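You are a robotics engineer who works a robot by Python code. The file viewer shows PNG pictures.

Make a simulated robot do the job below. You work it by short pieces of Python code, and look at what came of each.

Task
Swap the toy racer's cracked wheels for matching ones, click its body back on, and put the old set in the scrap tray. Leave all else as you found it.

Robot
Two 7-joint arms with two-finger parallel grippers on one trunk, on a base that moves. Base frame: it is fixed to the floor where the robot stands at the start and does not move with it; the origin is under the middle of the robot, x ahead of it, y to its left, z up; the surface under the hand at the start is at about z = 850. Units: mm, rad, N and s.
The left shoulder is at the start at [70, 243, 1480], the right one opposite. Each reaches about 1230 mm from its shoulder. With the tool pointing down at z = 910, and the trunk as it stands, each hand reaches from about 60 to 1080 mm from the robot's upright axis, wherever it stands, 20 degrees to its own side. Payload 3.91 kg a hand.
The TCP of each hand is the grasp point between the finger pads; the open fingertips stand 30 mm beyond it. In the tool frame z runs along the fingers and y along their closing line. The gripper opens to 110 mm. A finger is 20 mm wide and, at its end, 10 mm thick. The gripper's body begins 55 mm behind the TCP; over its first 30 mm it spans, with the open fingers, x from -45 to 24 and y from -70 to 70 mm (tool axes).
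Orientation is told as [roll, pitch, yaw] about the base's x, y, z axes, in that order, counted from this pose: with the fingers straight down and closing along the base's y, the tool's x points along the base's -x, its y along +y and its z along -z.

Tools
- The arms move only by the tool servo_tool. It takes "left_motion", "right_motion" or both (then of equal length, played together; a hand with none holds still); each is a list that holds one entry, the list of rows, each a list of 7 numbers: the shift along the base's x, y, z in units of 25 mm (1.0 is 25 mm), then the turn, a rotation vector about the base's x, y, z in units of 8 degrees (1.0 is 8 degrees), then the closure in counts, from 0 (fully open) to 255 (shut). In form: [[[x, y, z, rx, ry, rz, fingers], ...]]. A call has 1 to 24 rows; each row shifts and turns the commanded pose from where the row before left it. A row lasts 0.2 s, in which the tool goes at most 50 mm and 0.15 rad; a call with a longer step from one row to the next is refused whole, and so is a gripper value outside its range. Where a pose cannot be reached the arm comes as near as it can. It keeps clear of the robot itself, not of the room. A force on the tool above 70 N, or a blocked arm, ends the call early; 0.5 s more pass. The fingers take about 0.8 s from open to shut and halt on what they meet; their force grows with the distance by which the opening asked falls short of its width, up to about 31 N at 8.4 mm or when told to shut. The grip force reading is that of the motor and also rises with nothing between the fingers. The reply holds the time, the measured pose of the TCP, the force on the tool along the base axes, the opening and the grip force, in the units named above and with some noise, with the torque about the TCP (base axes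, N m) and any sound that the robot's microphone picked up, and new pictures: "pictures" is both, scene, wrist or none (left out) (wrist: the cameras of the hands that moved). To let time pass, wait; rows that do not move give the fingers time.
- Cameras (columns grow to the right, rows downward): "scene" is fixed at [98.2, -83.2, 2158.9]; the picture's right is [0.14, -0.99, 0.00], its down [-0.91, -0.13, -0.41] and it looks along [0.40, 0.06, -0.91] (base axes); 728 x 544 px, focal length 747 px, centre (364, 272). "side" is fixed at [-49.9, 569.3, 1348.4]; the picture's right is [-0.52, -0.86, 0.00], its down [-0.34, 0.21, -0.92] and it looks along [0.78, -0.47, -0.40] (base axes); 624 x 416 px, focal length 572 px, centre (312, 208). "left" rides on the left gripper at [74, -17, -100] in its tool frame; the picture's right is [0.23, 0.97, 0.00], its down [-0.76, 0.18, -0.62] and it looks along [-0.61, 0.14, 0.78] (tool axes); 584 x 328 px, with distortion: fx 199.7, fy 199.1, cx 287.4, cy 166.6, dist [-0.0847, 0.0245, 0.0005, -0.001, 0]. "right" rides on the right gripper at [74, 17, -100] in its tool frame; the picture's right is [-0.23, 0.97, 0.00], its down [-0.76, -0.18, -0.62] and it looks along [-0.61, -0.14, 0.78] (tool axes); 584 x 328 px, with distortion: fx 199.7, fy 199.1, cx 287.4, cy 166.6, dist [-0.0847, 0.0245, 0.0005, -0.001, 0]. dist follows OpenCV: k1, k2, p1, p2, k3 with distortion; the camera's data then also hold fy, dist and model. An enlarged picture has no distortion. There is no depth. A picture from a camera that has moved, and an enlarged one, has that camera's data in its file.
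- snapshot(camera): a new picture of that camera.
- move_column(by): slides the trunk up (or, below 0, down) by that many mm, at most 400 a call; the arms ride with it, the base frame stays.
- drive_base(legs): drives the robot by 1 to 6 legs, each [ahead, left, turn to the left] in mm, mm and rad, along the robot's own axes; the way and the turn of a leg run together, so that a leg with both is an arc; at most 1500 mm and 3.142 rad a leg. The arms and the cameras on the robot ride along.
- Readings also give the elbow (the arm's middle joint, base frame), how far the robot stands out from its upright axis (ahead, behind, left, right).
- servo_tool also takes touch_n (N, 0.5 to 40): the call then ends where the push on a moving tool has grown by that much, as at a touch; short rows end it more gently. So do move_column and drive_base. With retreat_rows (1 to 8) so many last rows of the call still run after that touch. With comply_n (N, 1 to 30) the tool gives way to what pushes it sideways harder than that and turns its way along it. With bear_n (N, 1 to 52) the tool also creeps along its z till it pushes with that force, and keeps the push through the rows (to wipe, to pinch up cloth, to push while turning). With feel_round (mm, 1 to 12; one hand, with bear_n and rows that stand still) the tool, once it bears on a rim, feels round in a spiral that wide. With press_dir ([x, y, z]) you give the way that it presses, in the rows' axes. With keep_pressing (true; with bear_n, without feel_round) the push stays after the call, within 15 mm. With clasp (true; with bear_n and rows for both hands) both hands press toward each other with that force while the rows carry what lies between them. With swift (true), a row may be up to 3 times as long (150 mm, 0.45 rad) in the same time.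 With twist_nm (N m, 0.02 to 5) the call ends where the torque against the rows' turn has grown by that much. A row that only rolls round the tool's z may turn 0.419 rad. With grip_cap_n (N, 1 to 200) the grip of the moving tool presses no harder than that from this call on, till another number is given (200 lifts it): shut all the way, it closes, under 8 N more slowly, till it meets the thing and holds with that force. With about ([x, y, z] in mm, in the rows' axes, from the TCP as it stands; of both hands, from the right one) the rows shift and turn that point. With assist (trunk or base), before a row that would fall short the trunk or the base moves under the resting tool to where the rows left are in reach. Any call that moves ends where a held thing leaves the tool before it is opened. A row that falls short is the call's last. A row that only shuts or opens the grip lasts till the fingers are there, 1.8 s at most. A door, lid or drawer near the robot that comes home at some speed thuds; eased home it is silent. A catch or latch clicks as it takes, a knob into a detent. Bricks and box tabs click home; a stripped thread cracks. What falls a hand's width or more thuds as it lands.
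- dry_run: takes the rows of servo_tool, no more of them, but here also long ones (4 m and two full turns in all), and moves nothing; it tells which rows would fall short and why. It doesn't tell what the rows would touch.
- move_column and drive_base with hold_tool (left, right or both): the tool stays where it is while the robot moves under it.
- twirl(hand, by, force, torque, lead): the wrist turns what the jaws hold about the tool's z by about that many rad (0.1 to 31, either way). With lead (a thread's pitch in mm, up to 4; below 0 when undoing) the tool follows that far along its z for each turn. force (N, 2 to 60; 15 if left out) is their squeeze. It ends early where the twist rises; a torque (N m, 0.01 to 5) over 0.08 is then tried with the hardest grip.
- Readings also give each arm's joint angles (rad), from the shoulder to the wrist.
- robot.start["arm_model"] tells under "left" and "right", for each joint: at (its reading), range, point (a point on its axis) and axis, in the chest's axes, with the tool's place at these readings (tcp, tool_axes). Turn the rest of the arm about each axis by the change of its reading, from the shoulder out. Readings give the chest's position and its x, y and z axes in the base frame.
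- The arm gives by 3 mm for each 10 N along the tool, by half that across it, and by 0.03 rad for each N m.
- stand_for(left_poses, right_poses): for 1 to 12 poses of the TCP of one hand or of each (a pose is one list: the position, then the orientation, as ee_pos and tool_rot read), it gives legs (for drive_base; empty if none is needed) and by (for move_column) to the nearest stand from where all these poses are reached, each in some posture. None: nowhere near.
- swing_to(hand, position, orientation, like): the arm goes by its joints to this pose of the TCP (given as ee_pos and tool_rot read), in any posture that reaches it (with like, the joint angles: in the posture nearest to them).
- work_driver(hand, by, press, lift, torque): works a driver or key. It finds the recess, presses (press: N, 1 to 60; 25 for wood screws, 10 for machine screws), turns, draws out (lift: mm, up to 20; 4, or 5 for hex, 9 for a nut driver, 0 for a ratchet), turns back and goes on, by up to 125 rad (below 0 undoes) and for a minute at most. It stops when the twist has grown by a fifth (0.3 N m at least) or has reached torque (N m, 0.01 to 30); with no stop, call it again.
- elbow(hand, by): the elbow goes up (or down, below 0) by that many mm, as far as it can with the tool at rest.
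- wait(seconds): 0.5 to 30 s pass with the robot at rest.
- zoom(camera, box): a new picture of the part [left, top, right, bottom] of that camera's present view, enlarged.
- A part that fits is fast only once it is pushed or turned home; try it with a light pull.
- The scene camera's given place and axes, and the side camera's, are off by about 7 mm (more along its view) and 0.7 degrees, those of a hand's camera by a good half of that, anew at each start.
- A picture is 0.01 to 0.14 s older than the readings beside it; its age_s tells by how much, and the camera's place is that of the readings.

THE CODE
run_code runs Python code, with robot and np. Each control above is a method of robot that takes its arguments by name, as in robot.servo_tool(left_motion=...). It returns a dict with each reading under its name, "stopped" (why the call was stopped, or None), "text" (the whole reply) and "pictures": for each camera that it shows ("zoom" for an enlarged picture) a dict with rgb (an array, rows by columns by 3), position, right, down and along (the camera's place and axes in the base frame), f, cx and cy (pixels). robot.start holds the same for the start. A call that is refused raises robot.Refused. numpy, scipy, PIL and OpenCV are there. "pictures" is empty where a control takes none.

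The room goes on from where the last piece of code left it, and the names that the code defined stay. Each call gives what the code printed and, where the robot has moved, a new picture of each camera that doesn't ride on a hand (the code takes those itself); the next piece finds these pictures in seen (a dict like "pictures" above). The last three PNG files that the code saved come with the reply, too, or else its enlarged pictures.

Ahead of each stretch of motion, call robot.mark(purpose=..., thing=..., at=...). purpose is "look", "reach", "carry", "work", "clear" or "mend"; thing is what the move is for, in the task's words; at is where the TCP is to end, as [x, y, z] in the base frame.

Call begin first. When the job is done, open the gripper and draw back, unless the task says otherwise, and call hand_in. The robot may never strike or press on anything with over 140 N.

Request:
begin()

```text
The code runs in /workdir/runs/start0.
t: 0.0
left_ee_pos: [769.7, 435.4, 1031.0]
left_tool_rot: [0.0, 0.003, -0.004]
left_wrist_force: [0.7, 0.2, 0.0]
left_moment: [0.03, -0.02, 0.0]
left_opening: 109.9
left_gripper_force: 0.1
left_joint angles: [0.693, 0.925, -0.813, 1.66, 1.084, -1.6, 0.531]
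left_elbow: [313.1, 659.4, 1229.0]
right_ee_pos: [701.5, -80.2, 1050.9]
right_tool_rot: [-0.002, 0.0, -0.001]
right_wrist_force: [0.5, 0.1, -0.7]
right_moment: [0.02, 0.02, 0.02]
right_opening: 110.1
right_gripper_force: 0.0
right_joint angles: [0.546, 0.353, -0.679, 1.861, 0.661, -2.018, 0.827]
right_elbow: [358.5, -408.4, 1058.5]
trunk travel left (down, up): [-925.0, 15.0]
robot x, y, heading: [-0.4, 1.9, -0.002]
stands out: [823.0, 270.0, 759.0, 496.0]
chest position: [13.3, 3.7, 1480.3]
chest axes: [[1.0, 0.0, -0.0087], [0.0, 1.0, -0.0025], [0.0087, 0.0025, 1.0]]
at 0 s; pictures: scene, side
```

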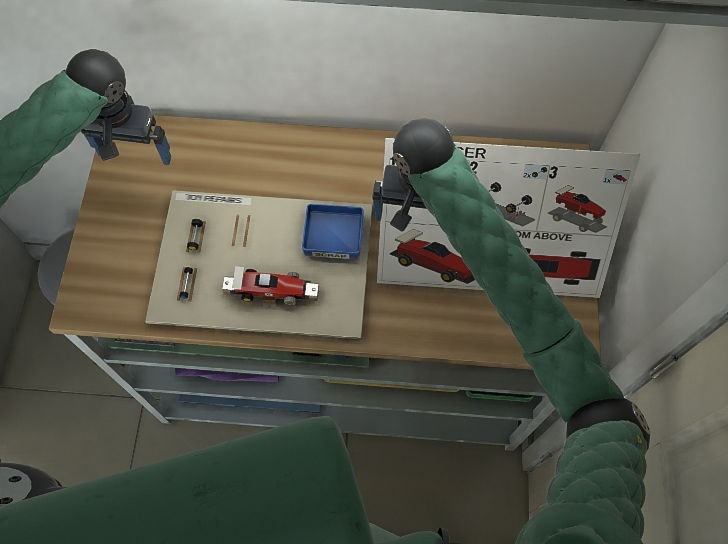

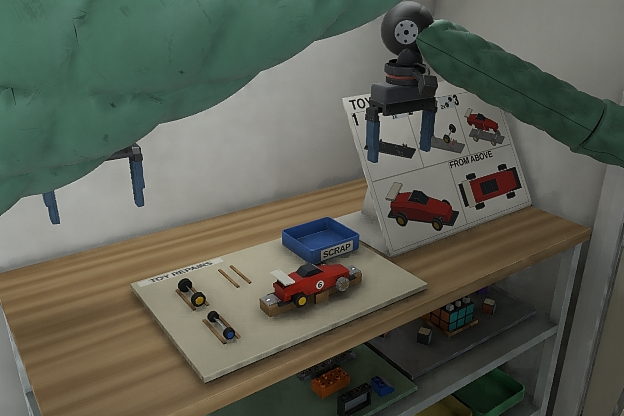

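```python
from PIL import Image
def save(p,name):
    Image.fromarray(np.asarray(p['rgb']).astype('uint8')).save(name)
def zoom(cam,box,name):
    r=robot.zoom(camera=cam,box=box); p=r['pictures']['zoom']; save(p,name); return p
z1=zoom('scene',[210,240,335,333],'z1.png')
z2=zoom('side',[250,245,374,328],'z2.png')
z3=zoom('side',[330,80,560,260],'z3.png')
print({k:v for k,v in z1.items() if k!='rgb'}, z1['rgb'].shape)
print(robot.start.keys())
```

```text
{'position': array([  98.2,  -83.2, 2158.9]), 'right': array([ 0.1412, -0.99  ,  0.    ]), 'down': array([-0.905 , -0.1291, -0.4054]), 'along': array([ 0.4013,  0.0572, -0.9141]), 'f': 4352.4, 'cx': 896.9, 'cy': 187.6, 'age_s': 0.037} (544, 728, 3)
dict_keys(['stopped', 'text', 't', 'left_ee_pos', 'left_tool_rot', 'left_wrist_force', 'left_moment', 'left_opening', 'left_gripper_force', 'left_joint angles', 'left_elbow', 'right_ee_pos', 'right_tool_rot', 'right_wrist_force', 'right_moment', 'right_opening', 'right_gripper_force', 'right_joint angles', 'right_elbow', 'trunk travel left (down, up)', 'robot x, y, heading', 'stands out', 'chest position', 'chest axes', 'pictures', 'arm_model'])
at 0 s; pictures: z1.png, z2.png, z3.png
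```

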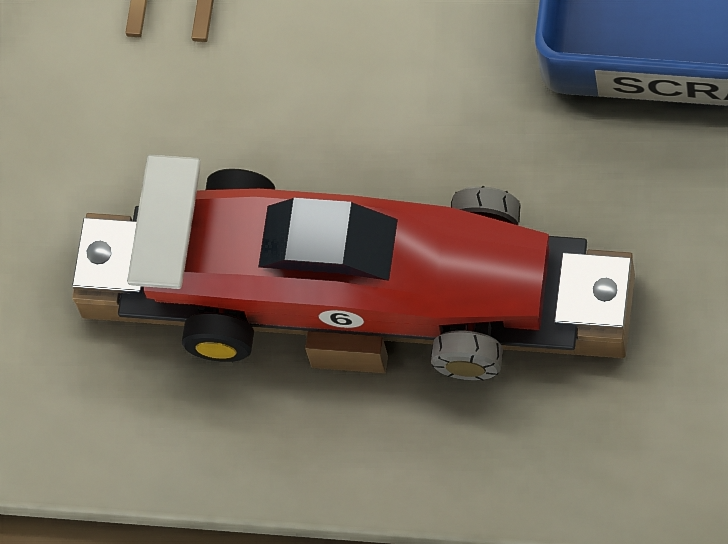

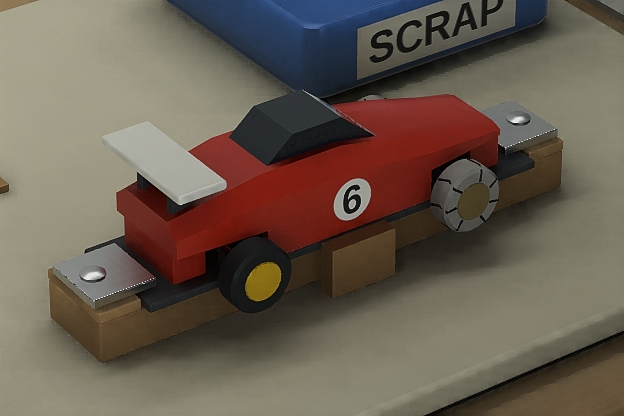

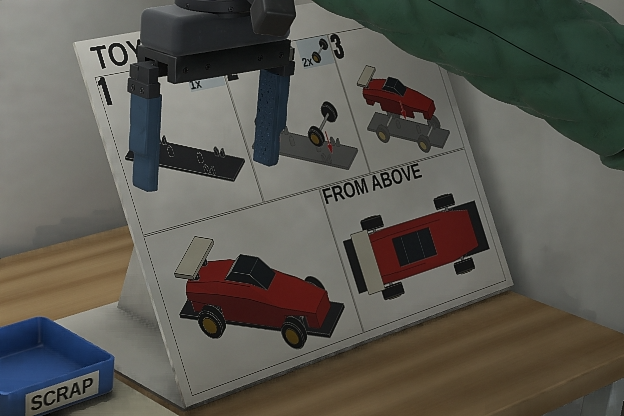

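```python
z4=zoom('scene',[155,205,290,310],'z1.png')
z5=zoom('side',[160,255,285,350],'z2.png')
z6=zoom('scene',[475,155,640,240],'z3.png')
```

```text
at 0 s; pictures: z1.png, z2.png, z3.png
```

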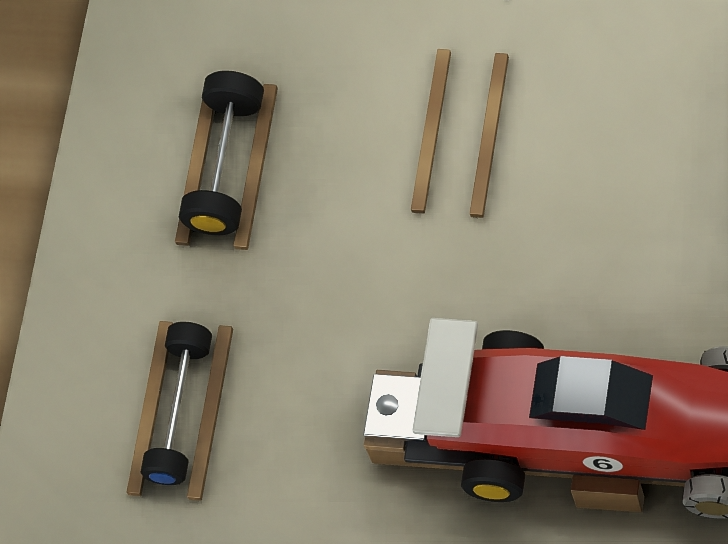

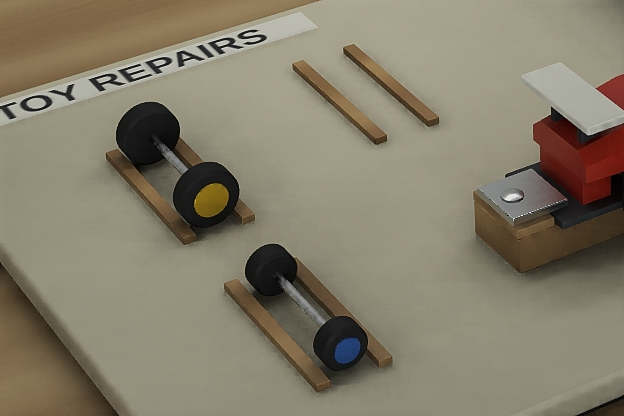

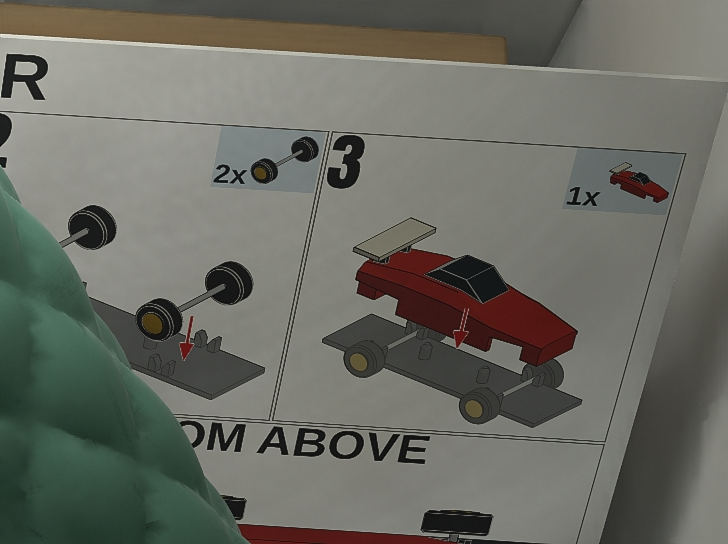

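```python
z7=zoom('side',[365,105,470,175],'z1.png')
for h in ('left','right'):
    r=robot.snapshot(camera=h); p=r['pictures'][h]; save(p,h+'.png'); print({k:v for k,v in p.items() if k!='rgb'})
print(robot.start['arm_model'])
```

```text
{'position': array([ 694.3,  419.4, 1129.6]), 'right': array([-2.269e-01,  9.739e-01,  6.000e-04]), 'down': array([0.7623, 0.1773, 0.6224]), 'along': array([ 0.6061,  0.1417, -0.7826]), 'f': 199.7, 'cx': 287.4, 'cy': 166.6, 'fy': 199.1, 'dist': array([-0.0847,  0.0245,  0.0005, -0.001 ,  0.    ]), 'model': 'radial', 'age_s': 0.042}
{'position': array([ 627.5,  -64.2, 1151.5]), 'right': array([ 0.2254,  0.9742, -0.0013]), 'down': array([ 0.7617, -0.1754,  0.6238]), 'along': array([ 0.6076, -0.1417, -0.7816]), 'f': 199.7, 'cx': 287.4, 'cy': 166.6, 'fy': 199.1, 'dist': array([-0.0847,  0.0245,  0.0005, -0.001 ,  0.    ]), 'model': 'radial', 'age_s': 0.024}
{'left': {'at': [0.6929, 0.92433, -0.8135, 1.66033, 1.08402, -1.59994, 0.53075], 'range': [[-1.15192, 2.96706], [-0.40143, 2.56563], [-2.56563, 2.56563], [0.03491, 2.51327], [-2.86234, 2.86234], [-2.00713, 2.00713], [-3.00197, 3.00197]], 'point': [[57.1, 152.2, 1.6], [57.1, 238.8, 1.9], [120.2, 368.5, -72.5], [300.7, 654.9, -245.9], [455.6, 601.9, -256.4], [747.8, 429.7, -242.7], [748.6, 430.0, -297.7]], 'axis': [[0.0, -1.0, -0.0025], [0.7638, -0.0016, 0.6455], [-0.3887, -0.7994, 0.458], [-0.201, -0.4116, -0.8889], [-0.8608, 0.5074, -0.0402], [-0.5073, -0.8617, -0.0125], [-0.0159, -0.0052, 0.9999]], 'slides': [False, False, False, False, False, False, False], 'tcp': [750.8, 430.7, -432.7], 'tool_axes': [[-0.9999, 0.0015, -0.0159], [0.0015, 1.0, 0.0052], [0.0159, 0.0052, -0.9999]]}, 'right': {'at': [0.54576, 0.35343, -0.67876, 1.86, 0.66165, -2.01778, 0.82746], 'range': [[-1.15192, 2.96706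], [-0.40143, 2.56563], [-2.56563, 2.56563], [0.03491, 2.51327], [-2.86234, 2.86234], [-2.00713, 2.00713], [-3.00197, 3.00197]], 'point': [[57.1, -159.6, 0.9], [57.1, -246.2, 0.6], [137.3, -302.0, -128.9], [353.0, -410.4, -422.8], [475.2, -310.7, -377.7], [679.9, -85.9, -226.7], [680.8, -85.7, -281.7]], 'axis': [[0.0, -1.0, -0.0025], [-0.8502, 0.0013, -0.5265], [0.4939, -0.3441, -0.7985], [0.392, -0.7316, 0.5577], [0.603, 0.6622, 0.4448], [0.7362, -0.6767, 0.0095], [0.0165, 0.0038, -0.9999]], 'slides': [False, False, False, False, False, False, False], 'tcp': [683.0, -85.2, -416.7], 'tool_axes': [[-0.9999, 0.0, -0.0165], [0.0, 1.0, 0.0038], [0.0165, 0.0038, -0.9999]]}}
at 0 s; pictures: z1.png, left.png, right.png
```

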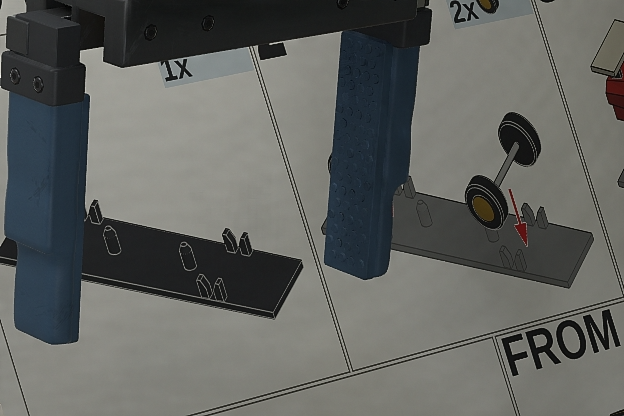

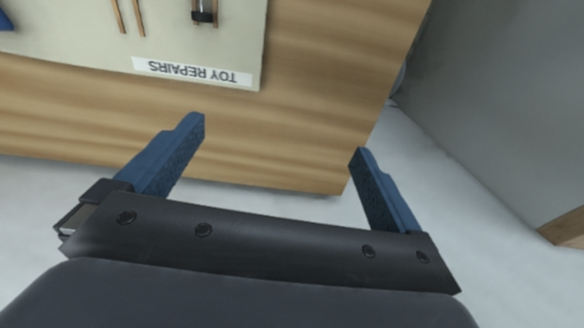

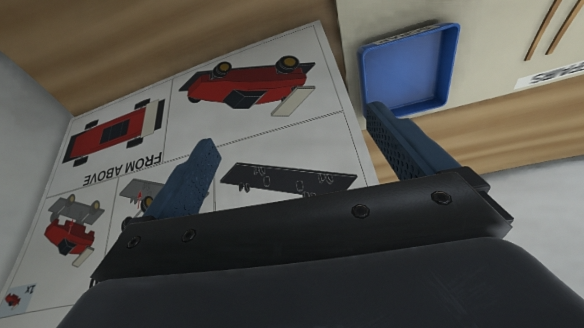

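```python
import cv2
from scipy.spatial.transform import Rotation as Rot
np.set_printoptions(precision=1,suppress=True)
def ray(p,u,v):
    if p.get('dist') is not None:
        K=np.array([[p['f'],0,p['cx']],[0,p.get('fy',p['f']),p['cy']],[0,0,1.]])
        xy=cv2.undistortPointsIter(np.array([[[u,v]]],float),K,np.array(p['dist'],float),None,None,(3,100,1e-9))[0,0]
    else:
        xy=[(u-p['cx'])/p['f'],(v-p['cy'])/p.get('fy',p['f'])]
    d=xy[0]*np.array(p['right'])+xy[1]*np.array(p['down'])+np.array(p['along'])
    return np.array(p['position'],float),d/np.linalg.norm(d)
def tri(*obs):
    A=np.zeros((3,3));b=np.zeros(3);rs=[ray(*o) for o in obs]
    for o,d in rs:
        M=np.eye(3)-np.outer(d,d);A+=M;b+=M@o
    X=np.linalg.solve(A,b)
    return X,[round(float(np.linalg.norm(np.cross(X-o,d))),1) for o,d in rs]
def onz(p,u,v,z):
    o,d=ray(p,u,v);return o+d*(z-o[2])/d[2]
pairs={'rear rivet':((z1,99,251),(z2,92,272)),'front rivet':((z1,605,288),(z2,518,117)),
'rear hub':((z1,215,350),(z2,263,281)),'front hub':((z1,466,368),(z2,474,201)),'six':((z1,341,319),(z2,352,199)),
'wing near rear':((z1,130,283),(z2,180,201)),'wing near front':((z1,182,286),(z2,226,184)),'wing far rear':((z1,147,155),(z2,103,136)),'wing far front':((z1,199,158),(z2,148,122)),
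'roof near rear':((z1,286,261),(z2,287,126)),'roof near front':((z1,344,264),(z2,335,111)),'roof far rear':((z1,294,198),(z2,255,105)),'roof far front':((z1,351,201),(z2,303,90)),
'spare hub':((z4,208,223),(z5,211,200)),'blue hub':((z4,163,478),(z5,347,350)),
'rail a near':((z4,418,210),(z5,381,138)),'rail b near':((z4,477,214),(z5,433,120)),'rail a far':((z4,444,50),(z5,298,62)),'rail b far':((z4,502,54),(z5,348,46)),
}
for k,o in pairs.items(): print(k,*tri(*o))
za=zoom('scene',[70,90,191,180],'z1.png')
zb=zoom('side',[30,140,160,227],'z2.png')
zc=zoom('scene',[290,170,440,282],'z3.png')
```

```text
rear rivet [603.4 247.9 881.9] [3.1, 3.1]
front rivet [614.2  85.9 881.6] [3.5, 3.5]
rear hub [576.4 204.8 879.3] [3.2, 3.2]
front hub [582.  125.1 878.9] [3.4, 3.4]
six [589.  165.7 888.6] [3.4, 3.4]
wing near rear [582.9 228.6 911. ] [3.2, 3.2]
wing near front [584.3 212.4 910.9] [3.3, 3.3]
wing far rear [625.4 232.  912.8] [3.0, 3.0]
wing far front [627.1 215.8 912. ] [3.0, 3.0]
roof near rear [596.9 182.5 914.6] [4.9, 4.9]
roof near front [598.8 164.5 913.7] [4.7, 4.7]
roof far rear [617.6 183.4 913. ] [3.2, 3.2]
roof far front [619.2 165.4 912.4] [3.0, 3.0]
spare hub [668.8 331.7 871.5] [2.9, 2.9]
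blue hub [568.6 324.8 868.6] [3.0, 3.0]
rail a near [689.4 258.5 862.4] [3.1, 3.1]
rail b near [691.  236.5 862.4] [3.3, 3.3]
rail a far [756.6 263.  862.9] [3.2, 3.2]
rail b far [758.4 241.1 862.7] [3.4, 3.4]
at 0 s; pictures: z1.png, z2.png, z3.png
```

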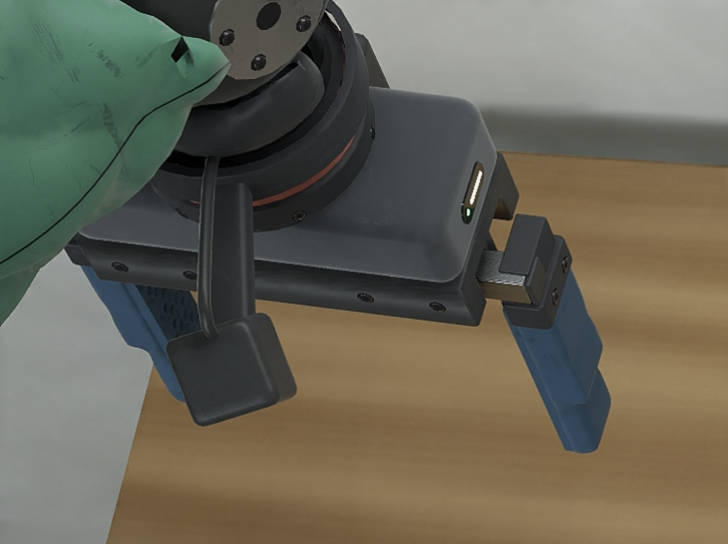

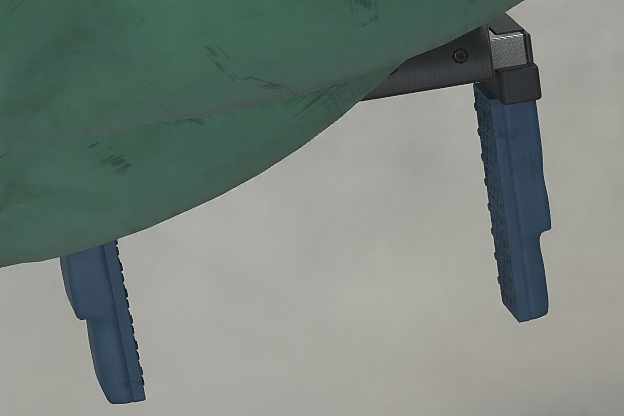

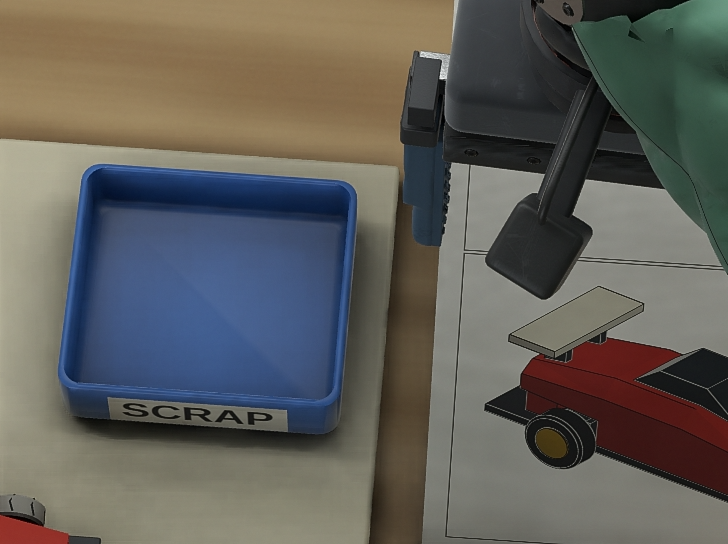

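```python
from PIL import ImageDraw
R0=np.diag([-1.,1,-1])
def Rtool(rpy): return Rot.from_euler('xyz',rpy).as_matrix()@R0
def proj(p,X):
    X=np.atleast_2d(np.array(X,float))-np.array(p['position'])
    M=np.array([p['right'],p['down'],p['along']],float)
    c=X@np.linalg.inv(M)
    x=c[:,0]/c[:,2];y=c[:,1]/c[:,2]
    if p.get('dist') is not None:
        k1,k2,p1,p2,k3=p['dist'];r2=x*x+y*y;s=1+k1*r2+k2*r2**2+k3*r2**3
        x,y=x*s+2*p1*x*y+p2*(r2+2*x*x),y*s+p1*(r2+2*y*y)+2*p2*x*y
    return np.c_[p['f']*x+p['cx'],p.get('fy',p['f'])*y+p['cy']]
def tips(st,h):
    P=np.array(st[h+'_ee_pos']);R=Rtool(st[h+'_tool_rot']);w=st[h+'_opening']/2
    return [np.array([P+R@np.array([x,s*y,30]) for x,y in((10,w),(10,w+10),(-10,w+10),(-10,w),(10,w))]) for s in(1,-1)]
def overlay(p,lines,name,col=(255,255,0)):
    im=Image.fromarray(np.asarray(p['rgb']).astype('uint8'));d=ImageDraw.Draw(im)
    for L in lines:
        q=proj(p,L)
        if len(q)==1: d.ellipse([q[0,0]-2,q[0,1]-2,q[0,0]+2,q[0,1]+2],outline=col)
        else: d.line([tuple(a) for a in q],fill=col)
    im.save(name)
st=robot.start
L=tips(st,'left')+tips(st,'right')
overlay(za,L,'z1.png');overlay(zb,L,'z2.png');overlay(z7,L,'z3.png')
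print(proj(zc,L[2]))
for nm,p in(('za',za),('zb',zb),('z7',z7)):
    print(nm,[proj(p,l)[:4].round(0).tolist() for l in L])
```

```text
[[433.6 260.2]
 [405.5 256.6]
 [413.2 207.3]
 [441.1 210.8]
 [433.6 260.2]]
za [[[197.0, 422.0], [165.0, 418.0], [184.0, 363.0], [216.0, 367.0]], [[551.0, 468.0], [584.0, 472.0], [600.0, 416.0], [568.0, 412.0]], [[1861.0, 805.0], [1826.0, 800.0], [1836.0, 739.0], [1871.0, 744.0]], [[2246.0, 853.0], [2281.0, 858.0], [2288.0, 796.0], [2253.0, 792.0]]]
zb [[[168.0, 409.0], [132.0, 416.0], [121.0, 392.0], [156.0, 385.0]], [[537.0, 332.0], [568.0, 326.0], [551.0, 305.0], [520.0, 311.0]], [[1695.0, 115.0], [1673.0, 120.0], [1640.0, 104.0], [1662.0, 100.0]], [[1924.0, 65.0], [1944.0, 61.0], [1908.0, 47.0], [1889.0, 52.0]]]
z7 [[[-1784.0, 716.0], [-1829.0, 725.0], [-1842.0, 695.0], [-1798.0, 686.0]], [[-1325.0, 621.0], [-1286.0, 613.0], [-1308.0, 587.0], [-1347.0, 594.0]], [[114.0, 351.0], [87.0, 357.0], [46.0, 337.0], [73.0, 332.0]], [[399.0, 289.0], [423.0, 284.0], [380.0, 267.0], [355.0, 272.0]]]
at 0 s; pictures: z1.png, z2.png, z3.png
```

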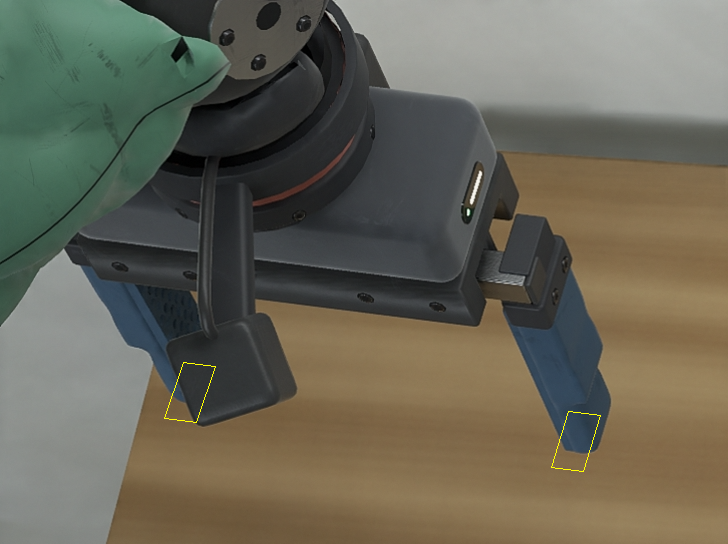

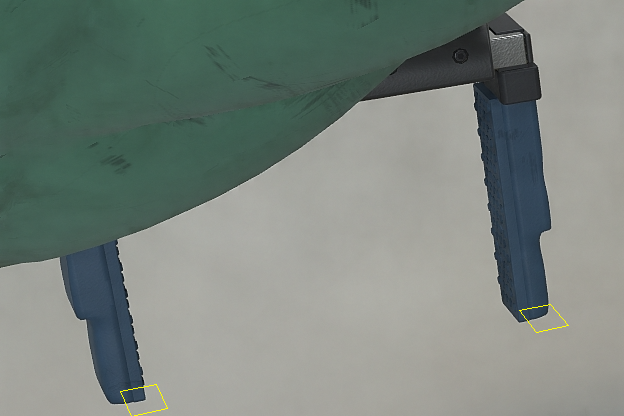

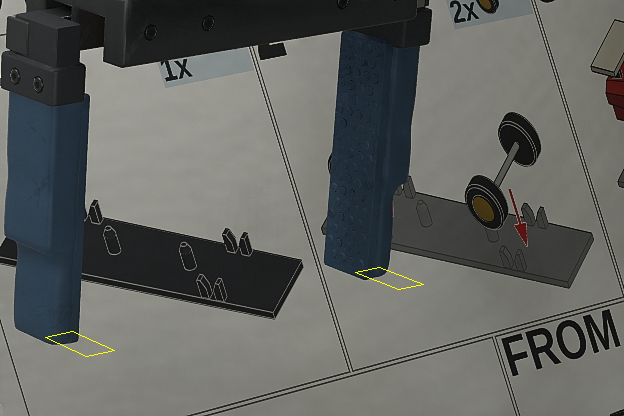

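```python
zl=zoom('left',[90,0,290,112],'z1.png')
zr=zoom('right',[424,0,584,90],'z2.png')
zl2=zoom('left',[130,80,420,243],'z3.png')
print({k:v for k,v in zl.items() if k!='rgb'})
overlay(zl2,tips(st,'left'),'z3.png')
```

```text
{'position': array([ 694.3,  419.4, 1129.6]), 'right': array([-0.2,  1. ,  0. ]), 'down': array([0.8, 0.2, 0.6]), 'along': array([ 0.6,  0.1, -0.8]), 'f': 523.0, 'cx': 565.8, 'cy': 471.5, 'age_s': 0.042}
at 0 s; pictures: z1.png, z2.png, z3.png
```

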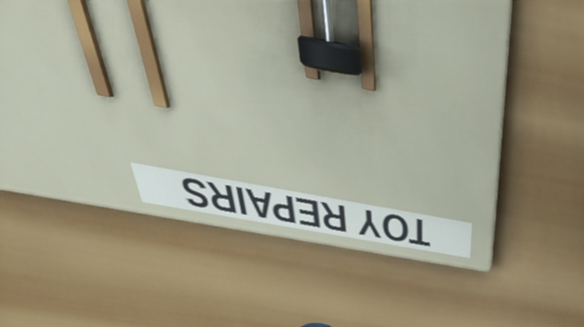

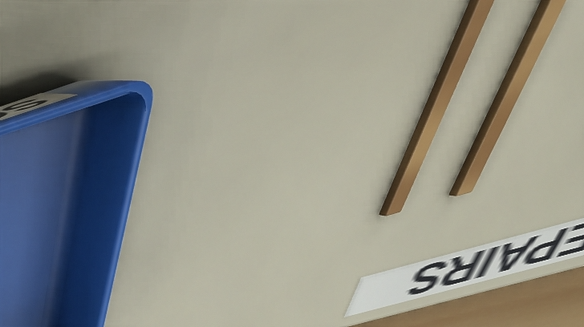

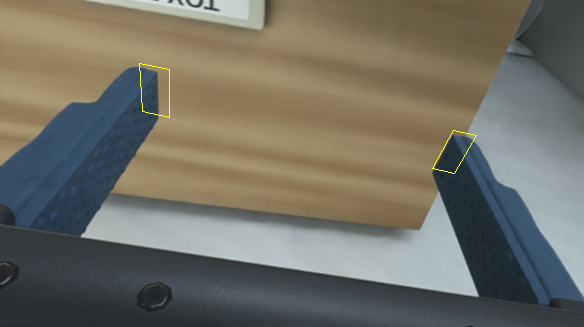

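```python
zr2=zoom('right',[160,80,450,243],'z3.png')
overlay(zr2,tips(st,'right'),'z3.png')
print([proj(zr2,l)[:4].round(0).tolist() for l in tips(st,'right')])
print([proj(zl2,l)[:4].round(0).tolist() for l in tips(st,'left')])
zd=zoom('scene',[160,180,281,270],'z1.png')
ze=zoom('side',[260,195,380,275],'z2.png')
```

```text
[[[400.0, 64.0], [429.0, 58.0], [426.0, 107.0], [399.0, 112.0]], [[118.0, 124.0], [95.0, 129.0], [117.0, 167.0], [138.0, 163.0]]]
[[[454.0, 130.0], [477.0, 135.0], [454.0, 173.0], [433.0, 169.0]], [[169.0, 69.0], [140.0, 63.0], [143.0, 112.0], [169.0, 117.0]]]
at 0 s; pictures: z3.png, z1.png, z2.png
```

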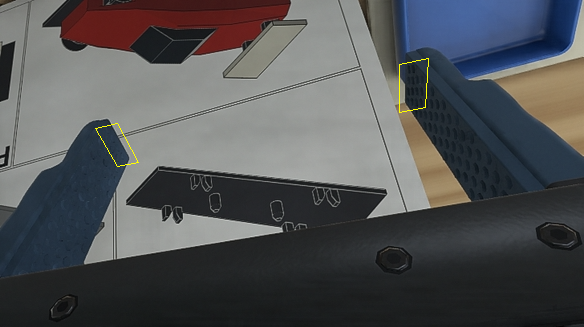

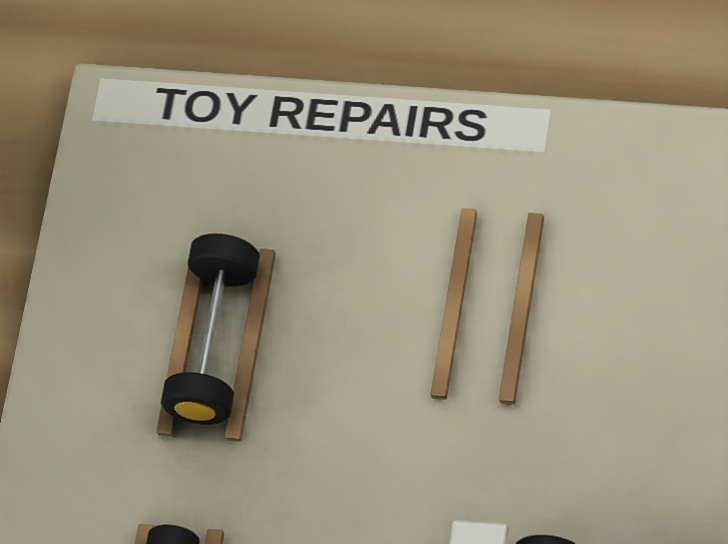

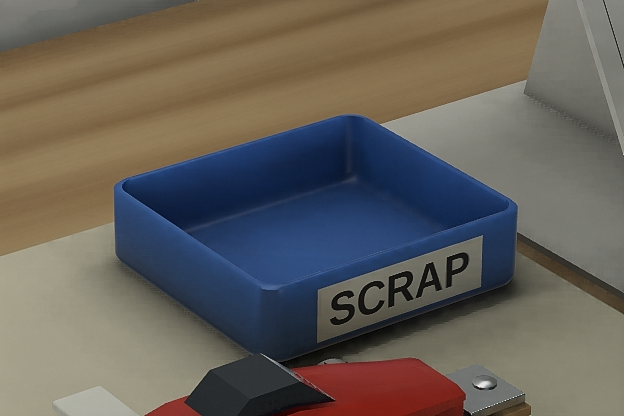

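```python
from scipy.optimize import least_squares
CAMS=['scene','side','left','right']
corr={c:np.zeros(6) for c in CAMS}
for p in (z1,z4,za,zc,zd): p['cam']='scene'
for p in (z2,z5,zb,z7,ze): p['cam']='side'
for p in (zl,zl2): p['cam']='left'
for p in (zr,zr2): p['cam']='right'
def zoom(cam,box,name=None):
    r=robot.zoom(camera=cam,box=[int(round(b)) for b in box]); p=r['pictures']['zoom']; p['cam']=cam
    if name: save(p,name)
    return p
def C(p,c=None):
    c=corr[p['cam']] if c is None else c
    M=np.array([p['right'],p['down'],p['along']],float).T
    M2=M@Rot.from_rotvec(c[3:]).as_matrix()
    q=dict(p);q['position']=np.array(p['position'])+M@c[:3];q['right'],q['down'],q['along']=M2.T
    return q
ties={k:list(v) for k,v in pairs.items() if not k.startswith('roof near')}
ties['rail a far']+=[(zl,162,106),(zr,462,194)]
ties['rail b far']+=[(zl,104,95),(zr,392,213)]
ties['label near right']=[(zd,545,152),(z5,319,28),(zl,131,163),(zr,361,277)]
ties['label far right']=[(zd,551,110),(z5,303,13),(zl,142,202),(zr,344,317)]
ties['label near left']=[(zd,92,120),(zl,471,223)]
ties['label far left']=[(zd,101,78),(zl,470,258)]
ties['scrap tl']=[(zc,108,397),(ze,318,290)]
ties['scrap tr']=[(zc,287,410),(ze,483,235)]
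TL=tips(st,'left');TR=tips(st,'right')
def tp(st,h,x,s,dy=0.7):
    P=np.array(st[h+'_ee_pos']);R=Rtool(st[h+'_tool_rot']);w=st[h+'_opening']/2
    return P+R@np.array([x,s*(w+dy),30])
known=[(za,563,451,tp(st,'left',10,-1),3),(zc,441,246,tp(st,'right',10,1),3),
(zb,146,400,tp(st,'left',10,1),2),(zb,518,322,tp(st,'left',10,-1),2),(zb,502,301,tp(st,'left',-10,-1),2),
(z7,79,340,tp(st,'right',10,1),2),(z7,366,280,tp(st,'right',10,-1),2),(z7,324,263,tp(st,'right',-10,-1),2),
(zl2,157,72,tp(st,'left',10,-1),2),(zl2,158,117,tp(st,'left',-10,-1),2),(zl2,456,137,tp(st,'left',10,1),2),(zl2,433,172,tp(st,'left',-10,1),2),
(zr2,405,52,tp(st,'right',10,1),2),(zr2,405,97,tp(st,'right',-10,1),2),(zr2,108,120,tp(st,'right',10,-1),2),(zr2,130,159,tp(st,'right',-10,-1),2)]
def BA(verbose=True):
    names=list(ties)
    X0=np.array([tri(*[(C(p),u,v) for p,u,v in ties[n]])[0] for n in names])
    sig={'scene':[5,5,8,.008,.008,.008],'side':[5,5,8,.008,.008,.008],'left':[3,3,4,.004,.004,.004],'right':[3,3,4,.004,.004,.004]}
    S=np.concatenate([sig[c] for c in CAMS])
    def res(x):
        cs=dict(zip(CAMS,(x[:24]*S).reshape(4,6)));X=x[24:].reshape(-1,3);r=list(x[:24])
        for n,P in zip(names,X):
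            for p,u,v in ties[n]:
                d=np.linalg.norm(P-p['position']); s=np.hypot(1.3,0.3*p['f']/d if p['cam'] in('left','right') else 0)
                r+=list((proj(C(p,cs[p['cam']]),P)[0]-[u,v])/s)
        for p,u,v,P,s in known: r+=list((proj(C(p,cs[p['cam']]),P)[0]-[u,v])/s)
        return np.array(r)
    s=least_squares(res,np.r_[np.concatenate([corr[c] for c in CAMS])/S,X0.ravel()],loss='soft_l1')
    for c,v in zip(CAMS,(s.x[:24]*S).reshape(4,6)):
        corr[c]=v; print(c,v[:3],np.degrees(v[3:]).round(2).tolist())
    print('rms',np.sqrt(np.mean(s.fun[24:]**2)),'max',np.abs(s.fun[24:]).max())
    PT=dict(zip(names,s.x[24:].reshape(-1,3)))
    if verbose:
        for n in names: print(n,PT[n],[np.round(proj(C(p),PT[n])[0]-[u,v]).tolist() for p,u,v in ties[n]])
        print([np.round(proj(C(p),P)[0]-[u,v]).tolist() for p,u,v,P,s in known])
    return PT
PT=BA()
```

```text
scene [-0.9  2.1  1.8] [-0.12, -0.1, 0.06]
side [ 3.6  2.3 -6.5] [-0.06, 0.28, 0.07]
left [ 2.2 -1.2  3.3] [0.24, -0.2, -0.06]
right [1.4 1.9 6.2] [-0.01, -0.17, 0.23]
rms 0.45907047943338936 max 3.1350930527845904
rear rivet [595.  247.2 883.1] [[-0.0, -0.0], [0.0, 0.0]]
front rivet [604.9  85.7 883.2] [[0.0, 0.0], [-0.0, -0.0]]
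rear hub [567.9 204.3 880.5] [[0.0, 0.0], [-0.0, -0.0]]
front hub [573.1 124.9 880.3] [[0.0, 0.0], [-0.0, -0.0]]
six [580.3 165.2 889.9] [[-0.0, -0.0], [0.0, 0.0]]
wing near rear [574.6 228.  912. ] [[-0.0, -0.0], [0.0, 0.0]]
wing near front [575.9 211.8 912. ] [[-0.0, -0.0], [0.0, 0.0]]
wing far rear [617.  231.2 913.9] [[0.0, 0.0], [-0.0, -0.0]]
wing far front [618.5 215.  913.2] [[0.0, 0.0], [-0.0, -0.0]]
roof far rear [608.9 182.7 914.2] [[0.0, 0.0], [-0.0, -0.0]]
roof far front [610.4 164.9 913.7] [[0.0, 1.0], [-1.0, -0.0]]
spare hub [660.5 330.6 872.5] [[0.0, 0.0], [-0.0, -0.0]]
blue hub [560.7 324.1 869.5] [[-0.0, -0.0], [0.0, 0.0]]
rail a near [680.5 257.6 863.8] [[-0.0, -0.0], [0.0, 0.0]]
rail b near [682.  235.7 863.7] [[-0.0, -0.0], [0.0, 0.0]]
rail a far [747.7 261.9 863.9] [[0.0, -0.0], [0.0, 1.0], [-0.0, 0.0], [0.0, -0.0]]
rail b far [748.9 240.  864. ] [[-0.0, -0.0], [1.0, 1.0], [-0.0, 0.0], [0.0, 0.0]]
label near right [773.1 242.5 861.8] [[-1.0, 0.0], [-0.0, -0.0], [-0.0, -1.0], [-0.0, 0.0]]
label far right [788.7 243.4 861.9] [[0.0, 0.0], [-2.0, -1.0], [0.0, -1.0], [-1.0, -1.0]]
label near left [763.2 391.7 863.5] [[0.0, -0.0], [0.0, -0.0]]
label far left [779.4 392.9 862.7] [[0.0, -0.0], [0.0, -0.0]]
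scrap tl [678.4 101.2 886.6] [[-0.0, -0.0], [0.0, 0.0]]
scrap tr [682.5  31.6 886.9] [[-0.0, -0.0], [0.0, 0.0]]
[[-1.0, 1.0], [-1.0, -0.0], [0.0, -1.0], [1.0, 0.0], [-0.0, 0.0], [1.0, 1.0], [1.0, -1.0], [-0.0, -1.0], [2.0, -1.0], [2.0, 3.0], [-2.0, -3.0], [-0.0, 2.0], [1.0, 0.0], [-0.0, 6.0], [-0.0, -2.0], [0.0, -1.0]]
at 0 s; pictures: none, as the robot has not moved
```

```python
O=np.array([600.0,166.5,0]);ang=np.radians(3.6)
A=np.array([np.sin(ang),-np.cos(ang),0]);B=np.array([np.cos(ang),np.sin(ang),0]);Z=np.array([0,0,1.])
def car(X): X=np.array(X)-O; return np.array([X@A,X@B,X[2]])
def W(a,b,z): return O+a*A+b*B+z*Z
def T(*obs): return tri(*[(C(p),u,v) for p,u,v in obs])
sc=dict(st['pictures']['scene'],cam='scene');sd=dict(st['pictures']['side'],cam='side')
for k,o in {'block top near rear':((z1,306,347),(z2,332,251)),'block top near front':((z1,382,352),(z2,396,229)),
 'block bottom rear':((z1,309,368),(z2,333,298)),
 'chassis near rear':((z1,118,309),(z2,153,305)),'chassis near front':((z1,576,342),(z2,535,160)),
 'nose top near':((z1,542,317),(z2,500,131)),'nose top far':((z1,548,234),(z2,453,95)),
 'side top':((z1,300,309),(z2,320,176))}.items():
    X,e=T(*o);print(k,car(X),e)
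for k,o in {'sheet bl':((sc,377,283),(sd,389,257)),'sheet tl':((sc,385,138),(sd,342,97)),'sheet br':((sc,599,298),(sd,532,205)),
 'tray nl':((zc,63,386),(ze,268,289)),'tray nr':((zc,339,403),(ze,516,205)),'tray fl':((zc,87,167),(ze,116,184)),'tray fr':((zc,354,184),(ze,352,115))}.items(): print(k,*T(*o))
for k in PT: print(k,car(PT[k]))

last=robot.start
def cnt(w): return float(np.clip(255*(1-w/110),0,255))
grip={'left':0.,'right':0.}
def rows(h,wps,rpy=None,g=None,n=None,step=32,rot_span=(0,1),g_span=(0,1),blend=25,start=None):
    P0=np.array(last[h+'_ee_pos'] if start is None else start,float)
    pts=[P0]+[np.array(w,float) for w in wps]
    path=[pts[0]]
    for i in range(1,len(pts)-1):
        a,b,c=pts[i-1:i+2];r=min(blend,np.linalg.norm(b-a)/2,np.linalg.norm(c-b)/2)
        p=b+(a-b)/np.linalg.norm(a-b)*r;q=b+(c-b)/np.linalg.norm(c-b)*r
        path+=[(1-t)**2*p+2*t*(1-t)*b+t*t*q for t in np.linspace(0,1,12)]
    path=np.array(path+[pts[-1]]);s=np.r_[0,np.cumsum(np.linalg.norm(np.diff(path,axis=0),axis=1))]
    rv=np.zeros(3) if rpy is None else (Rot.from_euler('xyz',rpy)*Rot.from_euler('xyz',last[h+'_tool_rot']).inv()).as_rotvec()
    if n is None: n=int(min(24,max(3,np.ceil(s[-1]/step)+2,np.ceil(np.linalg.norm(rv)/0.11/(rot_span[1]-rot_span[0]))+2)))
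    v=np.minimum(1,np.minimum(np.arange(n)+1,n-np.arange(n))/3.);u=np.r_[0,np.cumsum(v)/v.sum()]
    Q=np.c_[[np.interp(u*s[-1],s,path[:,k]) for k in range(3)]].T
    ur=np.clip((u-rot_span[0])/(rot_span[1]-rot_span[0]),0,1);ug=np.clip((u-g_span[0])/(g_span[1]-g_span[0]),0,1)
    g0=grip[h];g=g0 if g is None else g
    return [[*map(float,(Q[i+1]-Q[i])/25),*map(float,np.degrees(rv)*(ur[i+1]-ur[i])/8),float(g0+(g-g0)*ug[i+1])] for i in range(n)]
def show(r,h):
    print('t',r['t'],h,r[h+'_ee_pos'],r[h+'_tool_rot'],'F',r[h+'_wrist_force'],'M',r[h+'_moment'],'open',r[h+'_opening'],'gf',r[h+'_gripper_force'],'stopped',r['stopped'])
    for l in r['text'].split('\n'):
        if any(w in l.lower() for w in('sound','click','mean','heard','thud')): print('   ',l)
def run(h,rw,**kw):
    global last
    r=robot.servo_tool(**{h+'_motion':[rw]},**kw);last={**last,**r};grip[h]=rw[-1][6];show(r,h);return r
YL=ang-np.pi/2;YR=ang+np.pi/2
rw=rows('left',[W(0,0,965)],[0,0,YL],cnt(66))
print(robot.dry_run(left_motion=[rw])['text'])
```

```text
block top near rear [-11.7 -25.6 878.7] [0.0, 0.0]
block top near front [ 12.5 -25.3 877.8] [0.2, 0.2]
block bottom rear [-12.4 -26.9 862.9] [0.2, 0.2]
chassis near rear [-72.1 -18.2 878.6] [1.0, 1.0]
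chassis near front [ 73.5 -17.6 878.2] [0.5, 0.5]
nose top near [ 62.7 -13.9 890.2] [0.4, 0.4]
nose top far [ 62.5  12.4 892. ] [1.0, 1.0]
side top [-11.8 -21.2 902.2] [1.2, 1.2]
sheet bl [647.5 -25.9 852.4] [1.0, 1.0]
sheet tl [ 795.   -15.7 1116.9] [0.5, 0.5]
sheet br [ 674.3 -443.4  852.2] [0.5, 0.5]
tray nl [679.3 119.1 891.1] [0.9, 0.9]
tray nr [687.6  12.7 890.7] [1.4, 1.4]
tray fl [773.9 125.3 892.3] [0.3, 0.3]
tray fr [782.9  20.  890.1] [0.4, 0.4]
rear rivet [-80.8   0.1 883.1]
front rivet [ 80.9  -0.1 883.2]
rear hub [-39.7 -29.7 880.5]
front hub [ 39.9 -29.5 880.3]
six [  0.  -19.7 889.9]
wing near rear [-62.9 -21.5 912. ]
wing near front [-46.7 -21.2 912. ]
wing far rear [-63.5  21.  913.9]
wing far front [-47.3  21.5 913.2]
roof far rear [-15.6   9.9 914.2]
roof far front [  2.3  10.3 913.7]
spare hub [-160.    70.7  872.5]
blue hub [-159.7  -29.3  869.5]
rail a near [-85.9  86.1 863.8]
rail b near [-63.9  86.2 863.7]
rail a far [-85.9 153.4 863.9]
rail b far [-64.  153.3 864. ]
label near right [-65.  177.5 861.8]
label far right [-64.9 193.2 861.9]
label near left [-214.5  177.1  863.5]
label far left [-214.7  193.3  862.7]
scrap tl [ 70.1  74.2 886.6]
scrap tr [139.8  73.8 886.9]
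every row is in reach
at 0 s; pictures: scene, side
```

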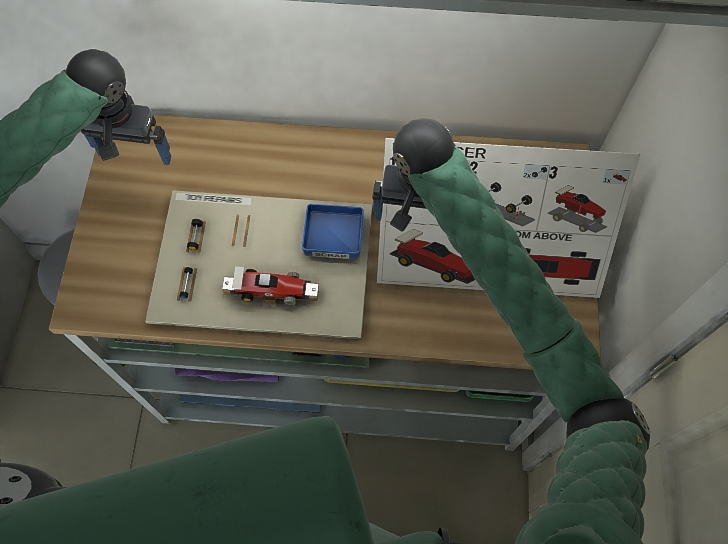

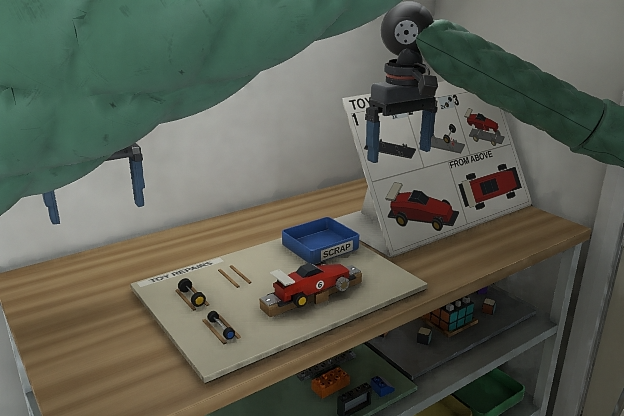

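```python
ref_sp_side=zoom('side',[145,258,249,327]);ref_fw_side=zoom('side',[290,250,394,319])
robot.mark(purpose='reach',thing="toy racer's body",at=W(0,0,913).tolist())
r=run('left',rw,pictures='wrist')
print(r['text'])
sL1=dict(last)
pl1=dict(r['pictures']['left'],cam='left');save(pl1,'left.png')
zl3=zoom('left',[190,20,400,200],'z1.png')
```

```text
t 4.4 left [597.8, 165.7, 967.3] [0.003, -0.002, -1.505] F [-0.7, -1.2, -0.4] M [-0.01, 0.02, 0.0] open 66.0 gf 0.0 stopped None
t: 4.4
left_ee_pos: [597.8, 165.7, 967.3]
left_tool_rot: [0.003, -0.002, -1.505]
left_wrist_force: [-0.7, -1.2, -0.4]
left_moment: [-0.01, 0.02, 0.0]
left_opening: 66.0
left_gripper_force: 0.0
left_joint angles: [0.7, 0.785, -1.178, 2.032, 0.92, -1.58, -0.386]
left_elbow: [343.4, 599.4, 1178.8]
right_ee_pos: [701.2, -80.5, 1051.1]
right_tool_rot: [-0.002, 0.0, -0.001]
right_wrist_force: [0.9, -1.1, -0.1]
right_moment: [-0.01, 0.04, 0.02]
right_opening: 110.1
right_gripper_force: 0.1
right_joint angles: [0.546, 0.353, -0.681, 1.859, 0.661, -2.019, 0.829]
right_elbow: [361.0, -408.1, 1056.8]
left joints allow a turn about the tool's z of: [2.793, -3.84]
trunk travel left (down, up): [-925.0, 15.0]
robot x, y, heading: [-0.4, 1.9, -0.002]
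stands out: [768.0, 270.0, 693.0, 497.0]
chest position: [12.5, 1.9, 1479.5]
chest axes: [[1.0, 0.0, -0.0084], [0.0, 1.0, -0.0013], [0.0084, 0.0013, 1.0]]
at 4 s; pictures: scene, side, left.png, z1.png
```

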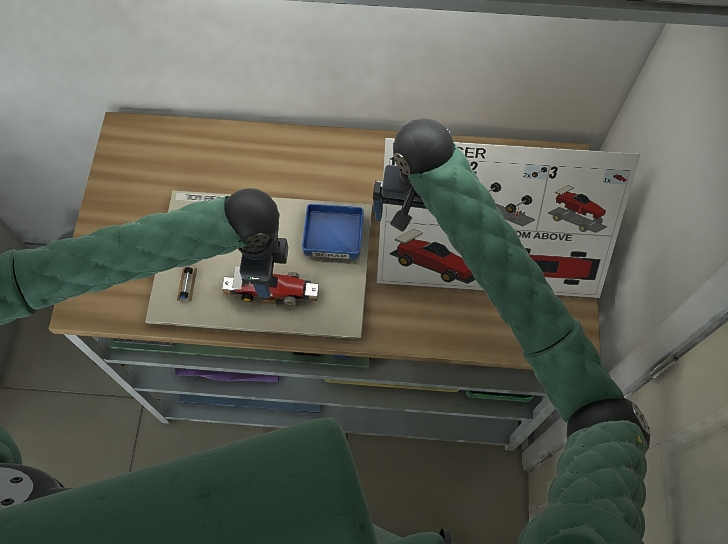

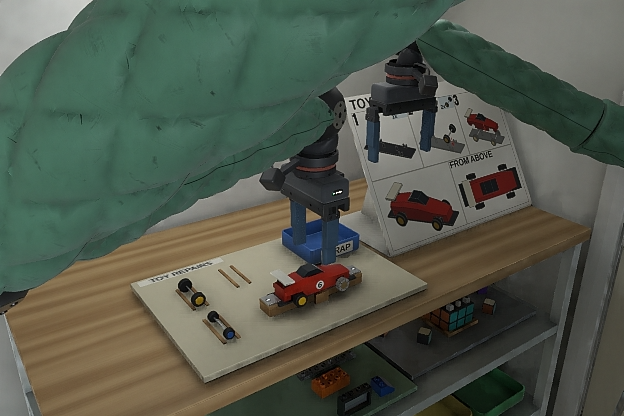

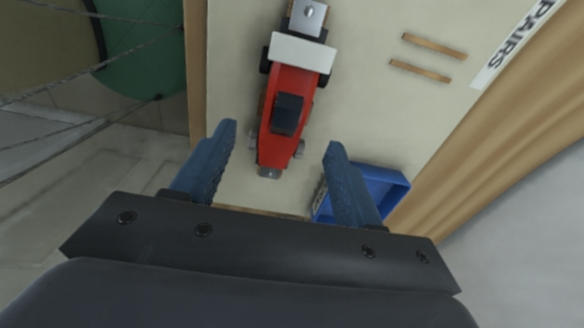

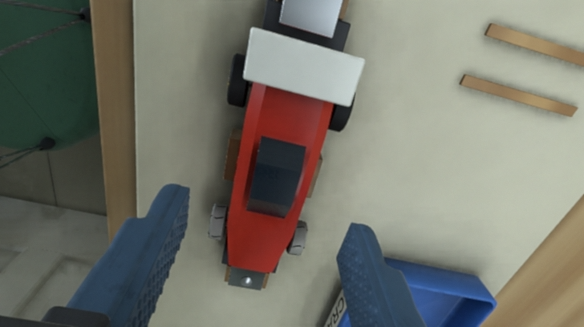

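```python
zl4=zoom('left',[240,0,500,146],'z2.png')
zs1=zoom('side',[255,215,375,295],'z3.png')
for k in ['rear rivet','front rivet','wing near rear','wing near front','wing far rear','wing far front','rail a near','rail b near','rail a far','rail b far']:
    print(k,proj(C(zl3),PT[k]),proj(C(zl4),PT[k]))
overlay(C(zs1),tips(sL1,'left'),'z3.png')
print([proj(C(zs1),tp(sL1,'left',x,s)) for x in(10,-10) for s in (1,-1)])
print([proj(C(zl3),tp(sL1,'left',x,s)) for x in(10,-10) for s in (1,-1)])
```

```text
rear rivet [[324.4 -14.2]] [[163.6  31.5]]
front rivet [[251.  280.9]] [[ 75.8 385. ]]
wing near rear [[260.7  28.4]] [[87.3 82.5]]
wing near front [[253.1  77.8]] [[ 78.2 141.7]]
wing far rear [[371.9  58.5]] [[220.6 118.6]]
wing far front [[356.9 104.1]] [[202.6 173.2]]
rail a near [[495.2  27. ]] [[368.3  80.8]]
rail b near [[469.2  77.8]] [[337.1 141.7]]
rail a far [[613.2  64.1]] [[509.7 125.3]]
rail b far [[579.9 109.6]] [[469.8 179.8]]
[array([[213.7, 161.9]]), array([[346.1, 252.7]]), array([[268.6, 144.3]]), array([[402.6, 232.9]])]
[array([[356.4, 218.9]]), array([[195.2, 184.9]]), array([[340.4, 256.2]]), array([[191.4, 227.3]])]
at 4 s; pictures: z2.png, z3.png
```

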